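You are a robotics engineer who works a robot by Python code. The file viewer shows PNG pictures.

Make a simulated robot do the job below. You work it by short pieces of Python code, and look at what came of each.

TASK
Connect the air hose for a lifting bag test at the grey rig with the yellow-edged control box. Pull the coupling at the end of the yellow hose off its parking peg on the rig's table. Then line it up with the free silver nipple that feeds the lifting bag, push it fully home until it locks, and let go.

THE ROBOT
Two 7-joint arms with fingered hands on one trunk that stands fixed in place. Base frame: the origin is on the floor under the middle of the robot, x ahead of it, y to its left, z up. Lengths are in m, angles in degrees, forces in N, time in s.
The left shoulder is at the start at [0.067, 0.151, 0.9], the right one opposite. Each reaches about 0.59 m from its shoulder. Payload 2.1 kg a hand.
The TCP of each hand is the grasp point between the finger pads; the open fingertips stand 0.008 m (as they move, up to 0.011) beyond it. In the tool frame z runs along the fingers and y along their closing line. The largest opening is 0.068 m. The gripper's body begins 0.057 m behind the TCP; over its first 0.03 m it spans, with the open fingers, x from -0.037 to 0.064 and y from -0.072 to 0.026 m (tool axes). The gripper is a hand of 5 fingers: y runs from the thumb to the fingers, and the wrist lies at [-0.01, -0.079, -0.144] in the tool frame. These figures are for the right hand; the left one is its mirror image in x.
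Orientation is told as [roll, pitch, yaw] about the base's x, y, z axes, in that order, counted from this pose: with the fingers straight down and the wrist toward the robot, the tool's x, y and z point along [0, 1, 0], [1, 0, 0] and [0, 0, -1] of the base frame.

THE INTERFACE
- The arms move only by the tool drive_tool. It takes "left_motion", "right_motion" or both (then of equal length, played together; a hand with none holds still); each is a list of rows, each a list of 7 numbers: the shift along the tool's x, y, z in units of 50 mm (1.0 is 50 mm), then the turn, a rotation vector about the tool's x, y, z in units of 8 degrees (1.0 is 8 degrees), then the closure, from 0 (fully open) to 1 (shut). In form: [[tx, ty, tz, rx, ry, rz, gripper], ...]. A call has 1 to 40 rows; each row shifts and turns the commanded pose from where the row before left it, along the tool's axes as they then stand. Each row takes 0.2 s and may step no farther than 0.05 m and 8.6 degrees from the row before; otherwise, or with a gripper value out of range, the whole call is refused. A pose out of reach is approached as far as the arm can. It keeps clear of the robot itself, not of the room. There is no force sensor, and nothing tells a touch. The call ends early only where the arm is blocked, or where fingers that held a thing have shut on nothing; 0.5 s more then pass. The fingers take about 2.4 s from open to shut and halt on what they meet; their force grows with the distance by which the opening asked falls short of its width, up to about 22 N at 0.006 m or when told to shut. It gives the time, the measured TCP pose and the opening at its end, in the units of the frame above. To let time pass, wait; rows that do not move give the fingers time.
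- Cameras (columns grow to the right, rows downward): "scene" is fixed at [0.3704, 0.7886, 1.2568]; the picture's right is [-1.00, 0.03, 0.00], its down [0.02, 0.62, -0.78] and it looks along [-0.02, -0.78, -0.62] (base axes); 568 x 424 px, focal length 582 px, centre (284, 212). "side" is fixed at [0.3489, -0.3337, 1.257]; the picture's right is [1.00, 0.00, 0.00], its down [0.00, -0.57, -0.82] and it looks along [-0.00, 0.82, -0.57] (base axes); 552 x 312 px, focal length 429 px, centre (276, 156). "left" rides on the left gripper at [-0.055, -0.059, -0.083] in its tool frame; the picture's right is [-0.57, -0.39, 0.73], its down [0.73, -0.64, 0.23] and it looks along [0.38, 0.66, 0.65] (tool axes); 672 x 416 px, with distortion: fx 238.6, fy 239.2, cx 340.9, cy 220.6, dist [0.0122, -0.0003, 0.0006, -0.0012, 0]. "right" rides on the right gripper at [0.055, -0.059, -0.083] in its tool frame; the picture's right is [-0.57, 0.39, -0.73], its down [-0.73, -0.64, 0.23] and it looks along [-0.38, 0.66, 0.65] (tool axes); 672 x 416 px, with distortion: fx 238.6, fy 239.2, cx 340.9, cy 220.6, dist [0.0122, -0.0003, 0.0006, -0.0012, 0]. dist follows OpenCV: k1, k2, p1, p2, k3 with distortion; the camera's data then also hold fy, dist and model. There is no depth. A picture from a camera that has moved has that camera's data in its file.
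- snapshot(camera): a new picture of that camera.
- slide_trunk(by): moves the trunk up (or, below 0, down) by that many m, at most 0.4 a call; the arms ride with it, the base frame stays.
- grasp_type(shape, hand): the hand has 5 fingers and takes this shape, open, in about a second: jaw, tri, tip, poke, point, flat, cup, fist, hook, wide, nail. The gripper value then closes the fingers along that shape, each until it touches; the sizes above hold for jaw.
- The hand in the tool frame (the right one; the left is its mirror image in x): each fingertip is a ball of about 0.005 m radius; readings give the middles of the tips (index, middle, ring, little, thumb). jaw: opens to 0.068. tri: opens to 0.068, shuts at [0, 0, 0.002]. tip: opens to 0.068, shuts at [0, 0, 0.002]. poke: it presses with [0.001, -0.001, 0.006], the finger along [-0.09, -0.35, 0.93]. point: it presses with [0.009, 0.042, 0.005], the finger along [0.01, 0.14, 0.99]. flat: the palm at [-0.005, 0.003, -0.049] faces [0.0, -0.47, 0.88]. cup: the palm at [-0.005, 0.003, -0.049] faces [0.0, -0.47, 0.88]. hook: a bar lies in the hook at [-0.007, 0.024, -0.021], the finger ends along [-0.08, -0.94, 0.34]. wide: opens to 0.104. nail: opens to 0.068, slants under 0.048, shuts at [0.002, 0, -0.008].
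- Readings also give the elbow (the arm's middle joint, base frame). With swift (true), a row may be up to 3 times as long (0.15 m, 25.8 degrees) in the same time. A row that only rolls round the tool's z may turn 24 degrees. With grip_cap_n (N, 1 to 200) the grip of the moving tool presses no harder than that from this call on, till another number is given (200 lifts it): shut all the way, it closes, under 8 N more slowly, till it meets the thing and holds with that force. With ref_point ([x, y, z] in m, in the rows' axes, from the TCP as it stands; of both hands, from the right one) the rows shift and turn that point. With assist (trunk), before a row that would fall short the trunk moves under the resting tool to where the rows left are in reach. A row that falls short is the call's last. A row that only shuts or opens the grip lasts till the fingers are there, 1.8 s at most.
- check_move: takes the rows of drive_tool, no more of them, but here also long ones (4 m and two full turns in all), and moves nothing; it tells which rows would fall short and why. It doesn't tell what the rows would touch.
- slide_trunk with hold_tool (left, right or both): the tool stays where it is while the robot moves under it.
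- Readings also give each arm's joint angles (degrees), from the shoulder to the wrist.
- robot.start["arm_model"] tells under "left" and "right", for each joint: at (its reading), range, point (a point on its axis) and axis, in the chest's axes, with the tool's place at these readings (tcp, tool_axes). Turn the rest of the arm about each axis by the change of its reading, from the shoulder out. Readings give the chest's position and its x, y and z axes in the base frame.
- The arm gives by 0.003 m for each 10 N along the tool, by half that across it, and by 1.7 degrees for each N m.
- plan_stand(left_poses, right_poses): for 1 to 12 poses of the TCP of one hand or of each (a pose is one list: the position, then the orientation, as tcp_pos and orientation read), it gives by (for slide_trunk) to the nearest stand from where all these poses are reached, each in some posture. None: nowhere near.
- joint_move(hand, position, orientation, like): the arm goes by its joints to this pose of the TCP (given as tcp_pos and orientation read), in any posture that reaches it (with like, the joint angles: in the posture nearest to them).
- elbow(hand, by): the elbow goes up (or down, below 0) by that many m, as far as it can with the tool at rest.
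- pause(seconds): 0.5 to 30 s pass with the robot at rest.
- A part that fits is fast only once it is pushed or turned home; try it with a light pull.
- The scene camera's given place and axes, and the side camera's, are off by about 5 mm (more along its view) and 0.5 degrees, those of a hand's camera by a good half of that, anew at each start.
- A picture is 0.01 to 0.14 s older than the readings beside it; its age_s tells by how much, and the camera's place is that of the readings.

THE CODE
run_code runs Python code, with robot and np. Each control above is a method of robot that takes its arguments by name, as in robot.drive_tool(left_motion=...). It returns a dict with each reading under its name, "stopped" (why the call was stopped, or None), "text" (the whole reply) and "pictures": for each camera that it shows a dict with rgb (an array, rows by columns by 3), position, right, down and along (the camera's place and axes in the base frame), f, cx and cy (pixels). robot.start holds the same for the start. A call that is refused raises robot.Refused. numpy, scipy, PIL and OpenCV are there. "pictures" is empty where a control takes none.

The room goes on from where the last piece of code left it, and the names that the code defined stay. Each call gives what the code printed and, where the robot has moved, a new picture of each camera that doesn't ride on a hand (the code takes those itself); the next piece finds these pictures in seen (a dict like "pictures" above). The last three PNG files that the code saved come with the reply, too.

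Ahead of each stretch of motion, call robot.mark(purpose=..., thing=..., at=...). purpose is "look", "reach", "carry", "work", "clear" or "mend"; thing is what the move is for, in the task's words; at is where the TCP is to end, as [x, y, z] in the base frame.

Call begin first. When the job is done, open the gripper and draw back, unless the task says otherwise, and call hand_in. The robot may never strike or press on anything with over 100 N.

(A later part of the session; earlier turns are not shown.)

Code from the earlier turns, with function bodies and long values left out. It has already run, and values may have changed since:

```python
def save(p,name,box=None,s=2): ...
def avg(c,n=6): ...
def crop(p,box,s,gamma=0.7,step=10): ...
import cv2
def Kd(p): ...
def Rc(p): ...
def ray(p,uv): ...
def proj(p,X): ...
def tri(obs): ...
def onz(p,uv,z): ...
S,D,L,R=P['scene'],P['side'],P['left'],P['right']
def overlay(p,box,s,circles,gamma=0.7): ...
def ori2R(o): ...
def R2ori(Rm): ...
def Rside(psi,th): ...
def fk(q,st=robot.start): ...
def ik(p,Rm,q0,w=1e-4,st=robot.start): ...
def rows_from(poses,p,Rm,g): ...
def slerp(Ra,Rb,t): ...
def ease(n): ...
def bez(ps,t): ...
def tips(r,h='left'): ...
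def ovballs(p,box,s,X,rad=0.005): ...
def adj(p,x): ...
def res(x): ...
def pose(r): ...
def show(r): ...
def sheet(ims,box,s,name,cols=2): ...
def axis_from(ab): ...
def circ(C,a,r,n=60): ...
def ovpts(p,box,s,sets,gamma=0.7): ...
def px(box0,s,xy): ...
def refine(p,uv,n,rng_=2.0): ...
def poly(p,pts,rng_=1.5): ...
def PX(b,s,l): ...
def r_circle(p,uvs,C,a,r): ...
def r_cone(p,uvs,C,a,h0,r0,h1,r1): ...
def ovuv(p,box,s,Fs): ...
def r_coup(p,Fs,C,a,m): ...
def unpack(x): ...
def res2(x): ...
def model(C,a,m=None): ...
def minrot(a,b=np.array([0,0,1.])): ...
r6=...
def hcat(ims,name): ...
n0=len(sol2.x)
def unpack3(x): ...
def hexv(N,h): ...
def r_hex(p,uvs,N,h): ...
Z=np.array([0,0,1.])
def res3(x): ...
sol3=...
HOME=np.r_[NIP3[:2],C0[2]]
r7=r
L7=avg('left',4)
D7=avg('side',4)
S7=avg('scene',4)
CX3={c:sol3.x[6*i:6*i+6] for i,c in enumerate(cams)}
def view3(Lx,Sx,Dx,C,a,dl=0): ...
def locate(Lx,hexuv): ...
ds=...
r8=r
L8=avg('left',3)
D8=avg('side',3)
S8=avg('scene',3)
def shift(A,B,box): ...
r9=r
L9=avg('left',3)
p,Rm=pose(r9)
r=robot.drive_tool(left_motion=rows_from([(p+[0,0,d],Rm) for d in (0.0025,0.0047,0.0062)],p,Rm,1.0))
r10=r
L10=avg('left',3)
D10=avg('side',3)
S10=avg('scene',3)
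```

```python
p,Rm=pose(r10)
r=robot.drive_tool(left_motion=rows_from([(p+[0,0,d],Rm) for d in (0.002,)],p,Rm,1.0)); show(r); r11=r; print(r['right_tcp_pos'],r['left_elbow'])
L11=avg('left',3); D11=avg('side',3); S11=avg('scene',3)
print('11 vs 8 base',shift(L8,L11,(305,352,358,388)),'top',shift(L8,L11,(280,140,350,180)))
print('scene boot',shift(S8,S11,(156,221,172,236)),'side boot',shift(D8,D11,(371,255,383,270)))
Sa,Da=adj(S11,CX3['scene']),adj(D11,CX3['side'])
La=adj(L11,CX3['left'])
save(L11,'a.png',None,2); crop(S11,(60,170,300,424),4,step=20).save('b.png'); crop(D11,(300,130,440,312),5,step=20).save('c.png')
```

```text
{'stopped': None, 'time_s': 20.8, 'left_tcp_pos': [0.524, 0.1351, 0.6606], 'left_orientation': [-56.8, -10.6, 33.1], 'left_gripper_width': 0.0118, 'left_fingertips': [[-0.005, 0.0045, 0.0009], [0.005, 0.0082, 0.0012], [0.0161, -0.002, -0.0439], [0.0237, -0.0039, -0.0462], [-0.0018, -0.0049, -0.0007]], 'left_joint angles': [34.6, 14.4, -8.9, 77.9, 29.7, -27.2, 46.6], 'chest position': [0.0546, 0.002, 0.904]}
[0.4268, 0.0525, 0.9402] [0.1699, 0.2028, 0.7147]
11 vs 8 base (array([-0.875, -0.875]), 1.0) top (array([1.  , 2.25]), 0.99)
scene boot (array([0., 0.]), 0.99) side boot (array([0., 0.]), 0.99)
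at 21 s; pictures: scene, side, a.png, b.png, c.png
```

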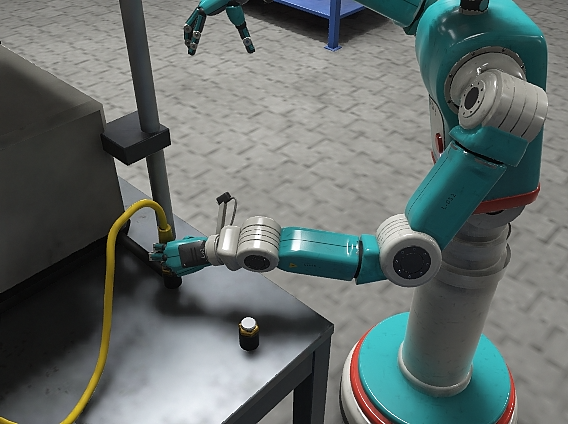

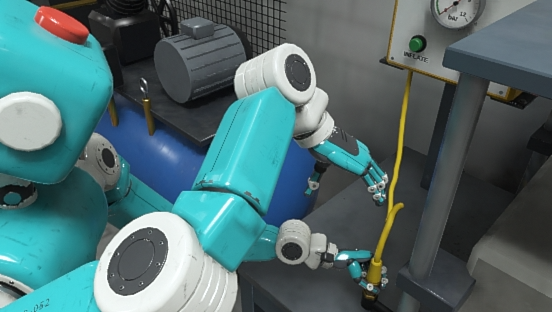

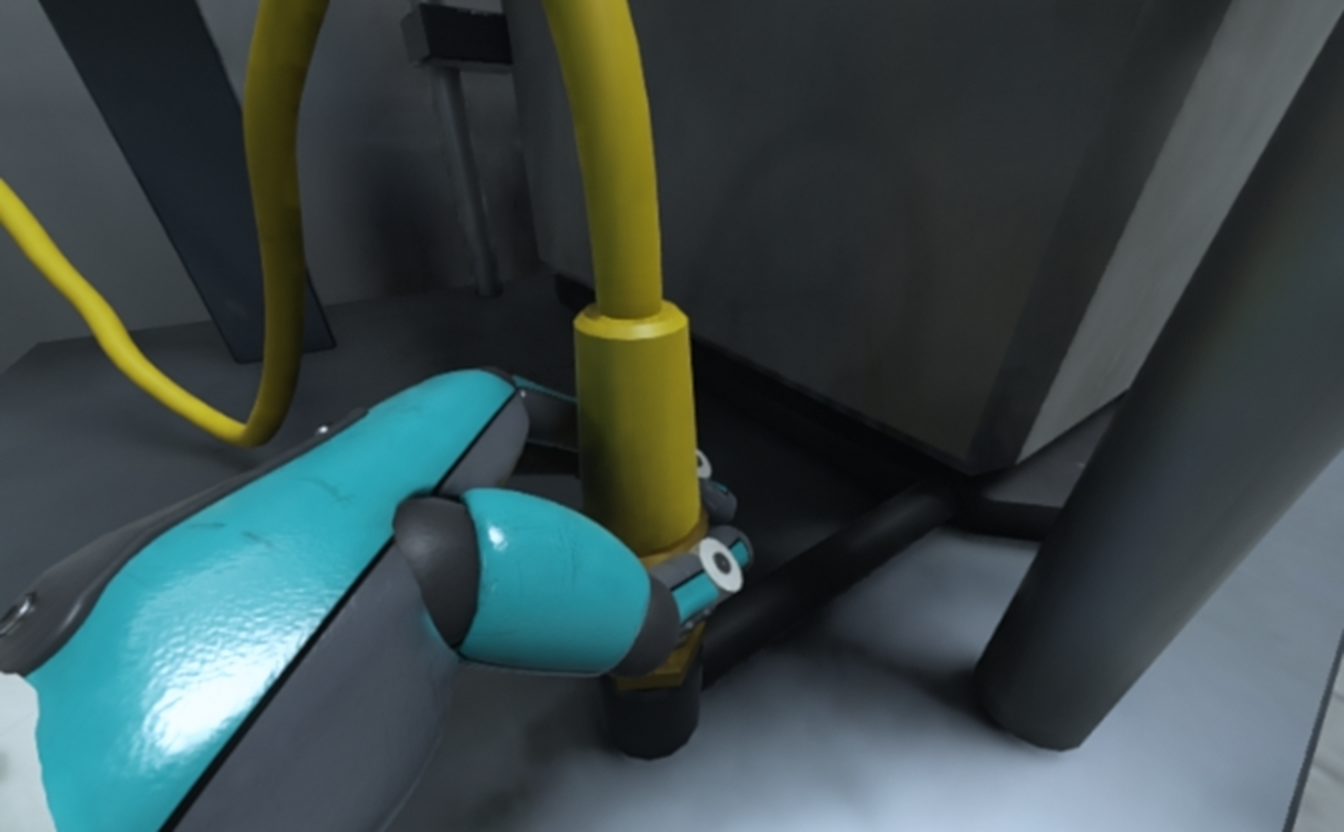

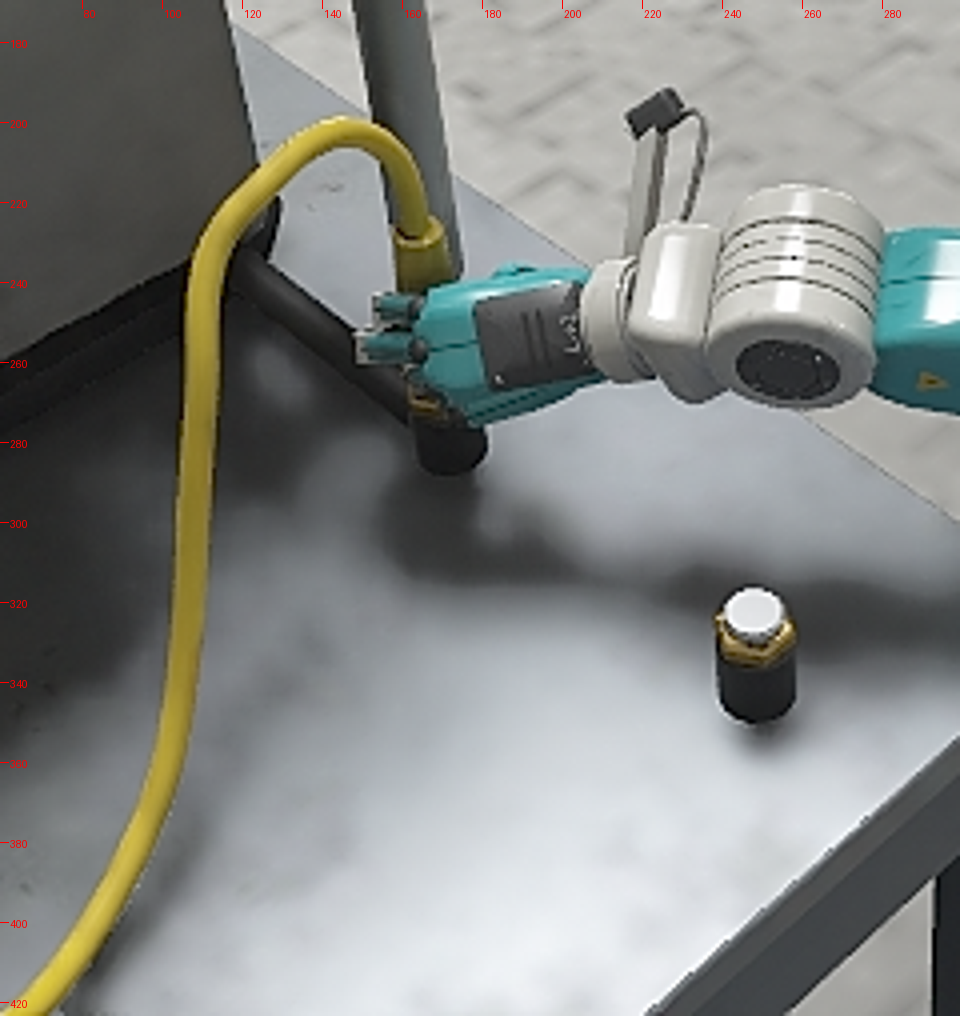

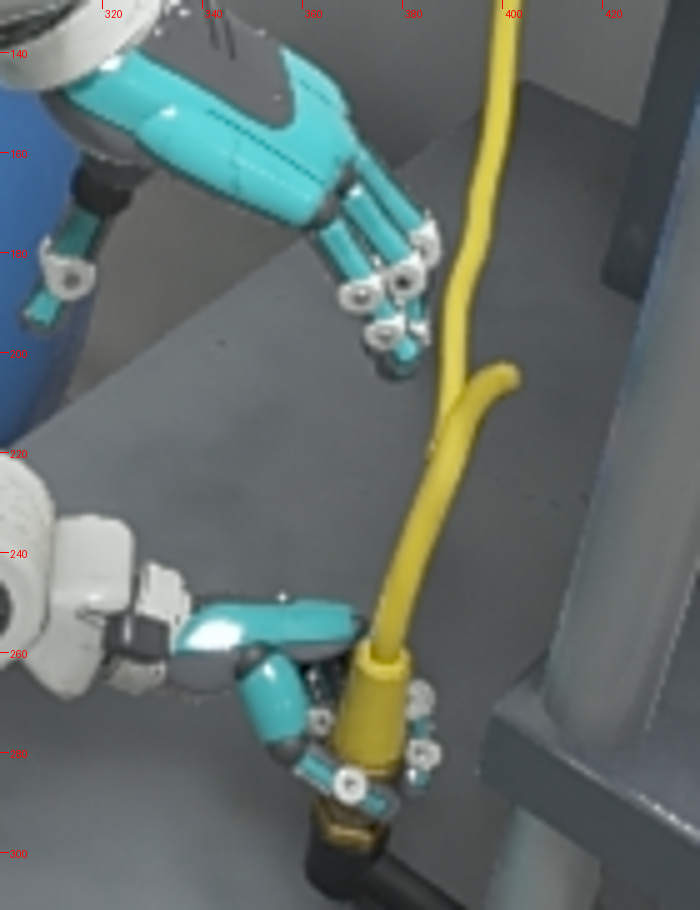

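```python
p,Rm=pose(r11)
p1=p-[0,0,0.004]
zt=Rm[:,2]; end=p1-0.10*zt+np.array([-0.07,0.02,0.03])
cs=[p1,p1-0.05*zt,p1-0.08*zt+[-0.01,0,0.005],end]
ts=ease(11)
poses=[(p1,Rm),(p1,Rm)]+[(bez(cs,t),Rm) for t in ts]
g=[1.0,0.4]+[max(0,0.4-0.1*(i+1)) for i in range(len(ts))]
rows=rows_from(poses,p,Rm,g); rows[1]=[0,0,0,0,0,0,0.4]
c=robot.check_move(left_motion=rows); print(c['text'],end)
if c['text'].startswith('every row'):
    robot.mark(purpose="clear",thing="let go of the coupling",at=[float(v) for v in end+[0,0,0.004]])
    r=robot.drive_tool(left_motion=rows); show(r); r12=r
    L12=avg('left',3); D12=avg('side',3); S12=avg('scene',3)
    print('scene boot',shift(S8,S12,(156,221,172,236)),'side boot',shift(D8,D12,(372,255,381,270)))
    save(L12,'a.png',None,2)
    hcat([crop(S12,(140,200,200,300),9),crop(S,(220,265,280,365),9),crop(D12,(345,235,400,312),11.5)],'b.png')
    u=proj(adj(L12,CX3['left']),HOME)[0].astype(int)
    ovpts(adj(L12,CX3['left']),(u[0]-50,u[1]-85,u[0]+60,u[1]+50),7,model(HOME,Z)).save('c.png')
```

```text
every row is in reach
left fingertips at the last pose, as now bent (base frame): [[0.405, 0.218, 0.749], [0.406, 0.225, 0.742], [0.372, 0.254, 0.755], [0.367, 0.259, 0.75], [0.396, 0.215, 0.746]] [0.3999 0.2197 0.7404]
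{'stopped': None, 'time_s': 24.5, 'left_tcp_pos': [0.3996, 0.2186, 0.7461], 'left_orientation': [-56.7, -10.9, 33.1], 'left_gripper_width': 0.0618, 'left_fingertips': [[-0.0045, 0.0385, 0.0015], [0.0045, 0.0375, 0.0029], [0.0164, -0.005, -0.0364], [0.0243, -0.0053, -0.0408], [0.0004, -0.0389, 0.0005]], 'left_joint angles': [3.1, 35.5, 16.9, 124.0, 46.4, -45.9, 55.7], 'chest position': [0.0518, 0.0021, 0.904]}
scene boot (array([ 0.   , -0.125]), 0.98) side boot (array([0., 0.]), 0.95)
at 29 s; pictures: scene, side, a.png, b.png, c.png
```

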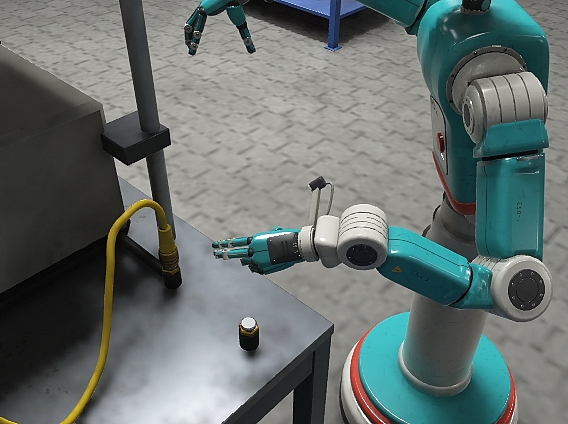

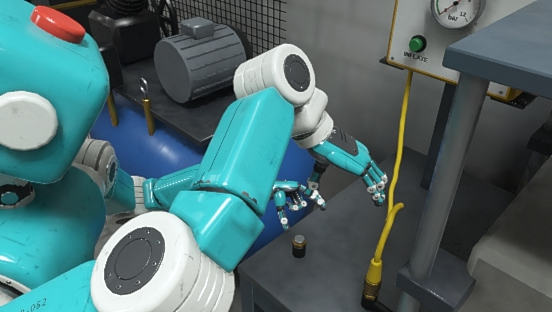

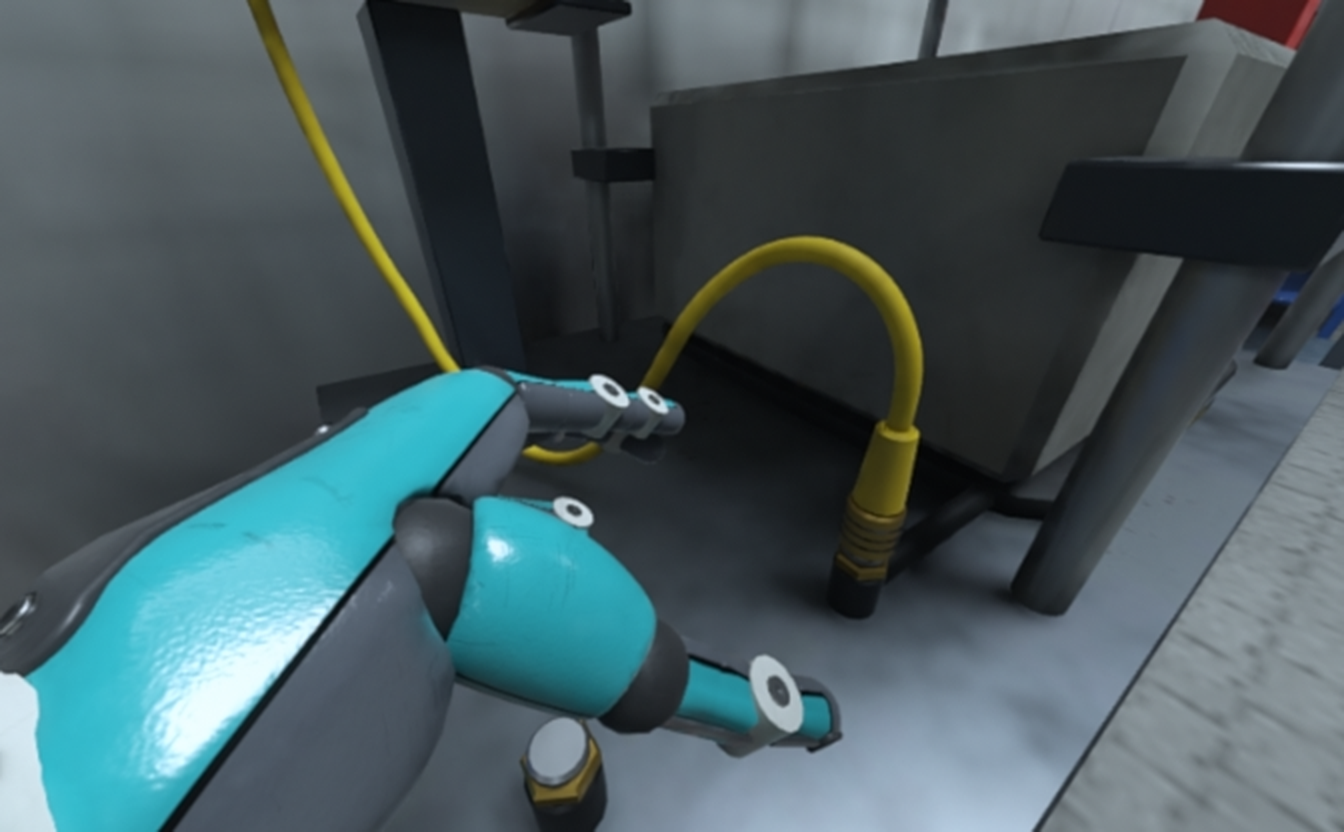

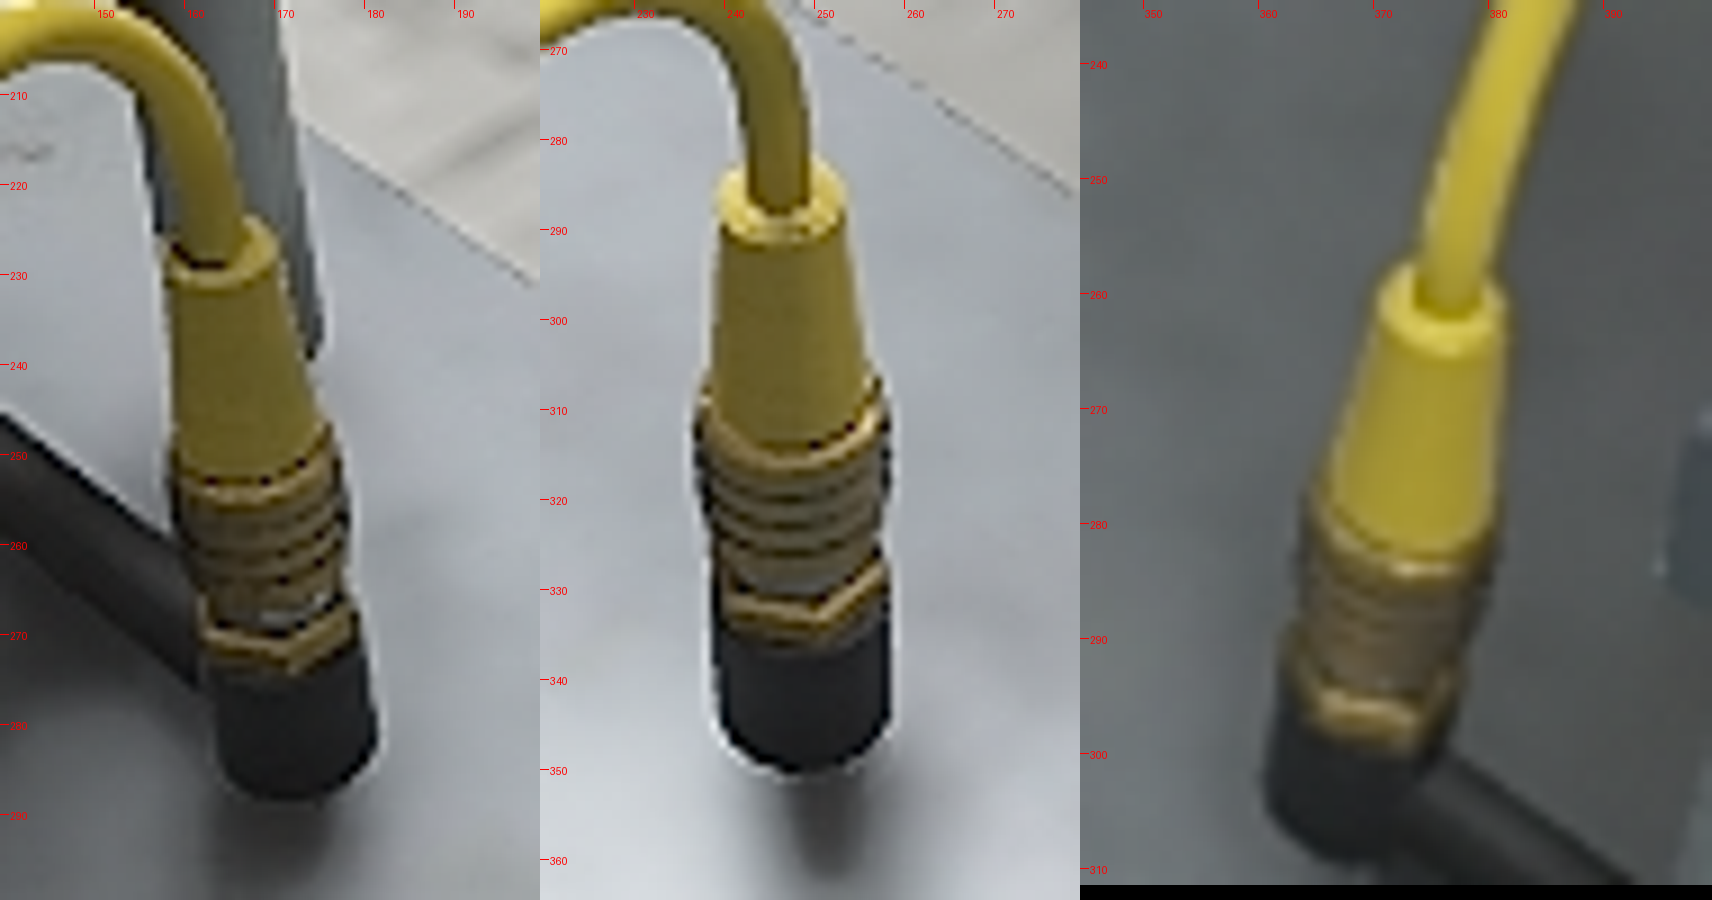

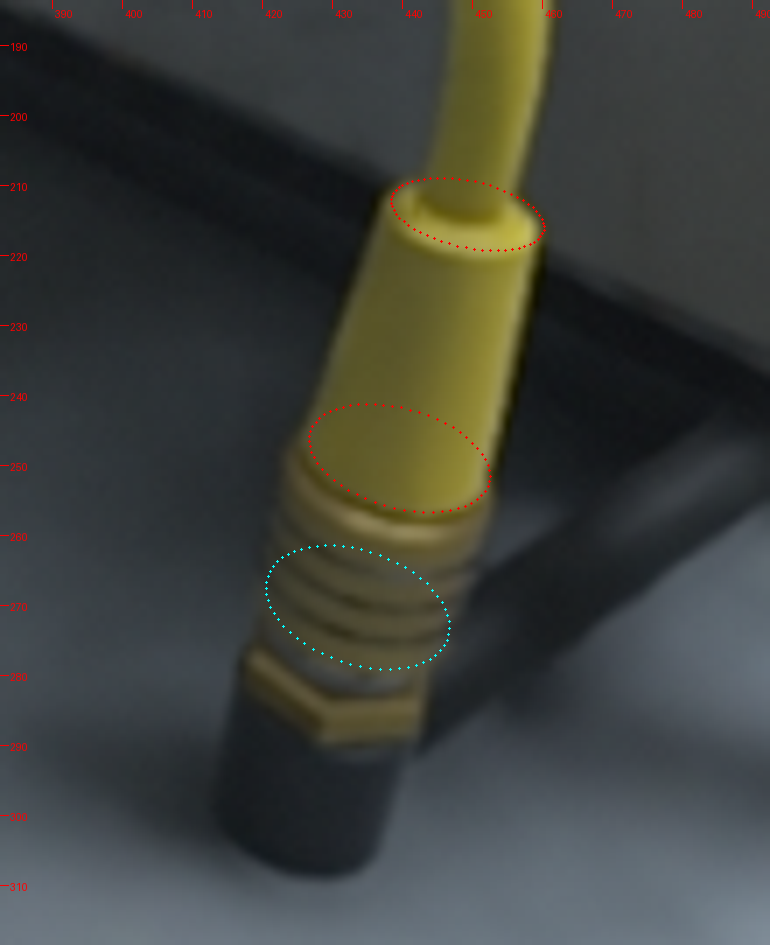

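```python
L13=avg('left',4); S13=avg('scene',3); R13=avg('right',3)
print(shift(S12,S13,(156,221,172,236)))
crop(L13,(560,140,672,250),8).save('a.png'); save(R13,'b.png',None,2)
```

```text
(array([0., 0.]), 1.0)
at 34 s; pictures: a.png, b.png
```

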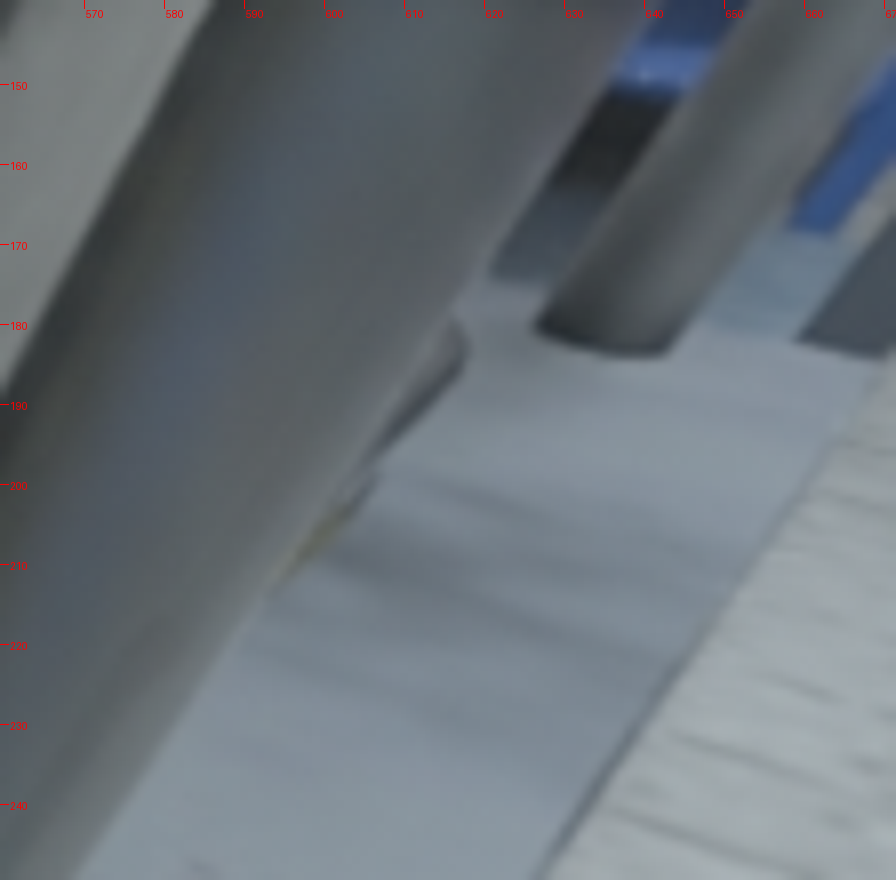

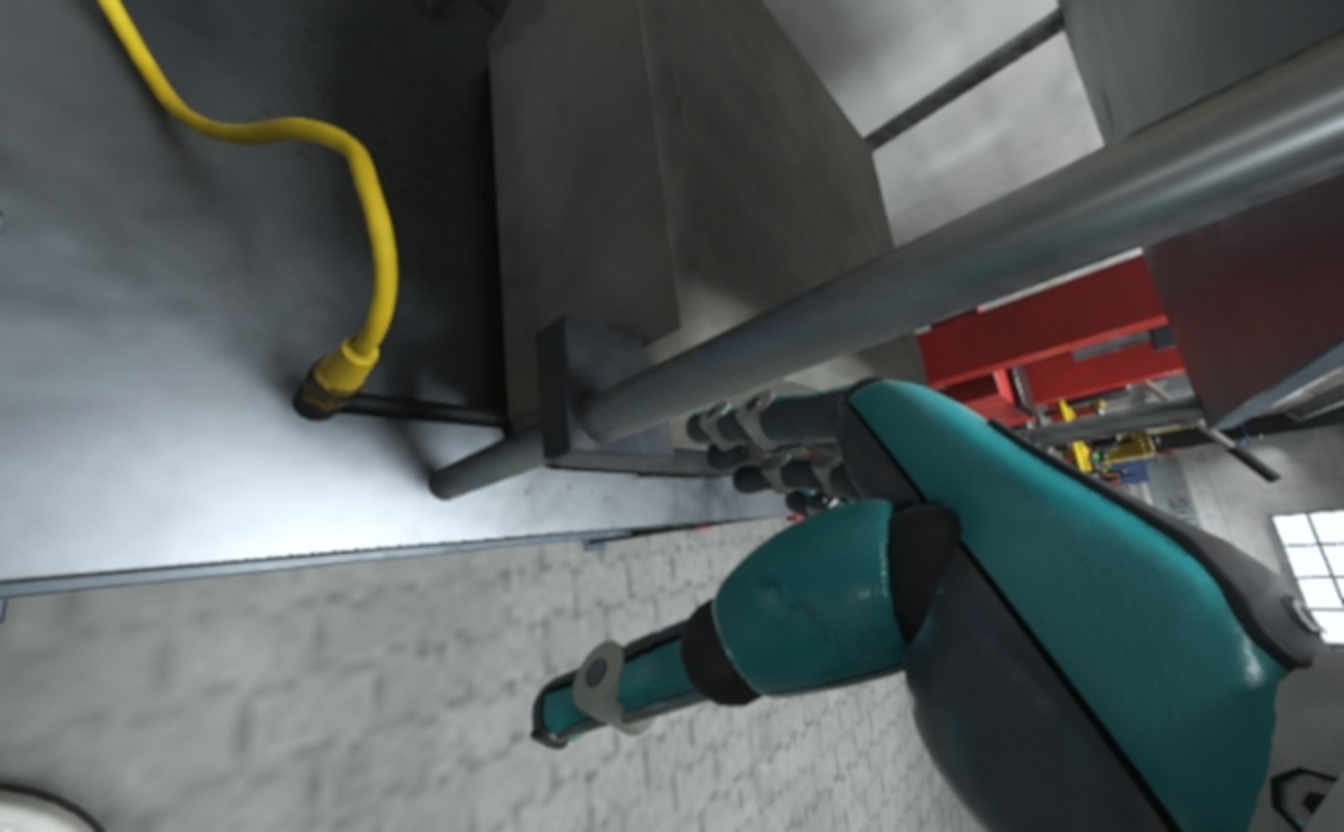

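Request:
hand_in()

```text
Handed in.
```

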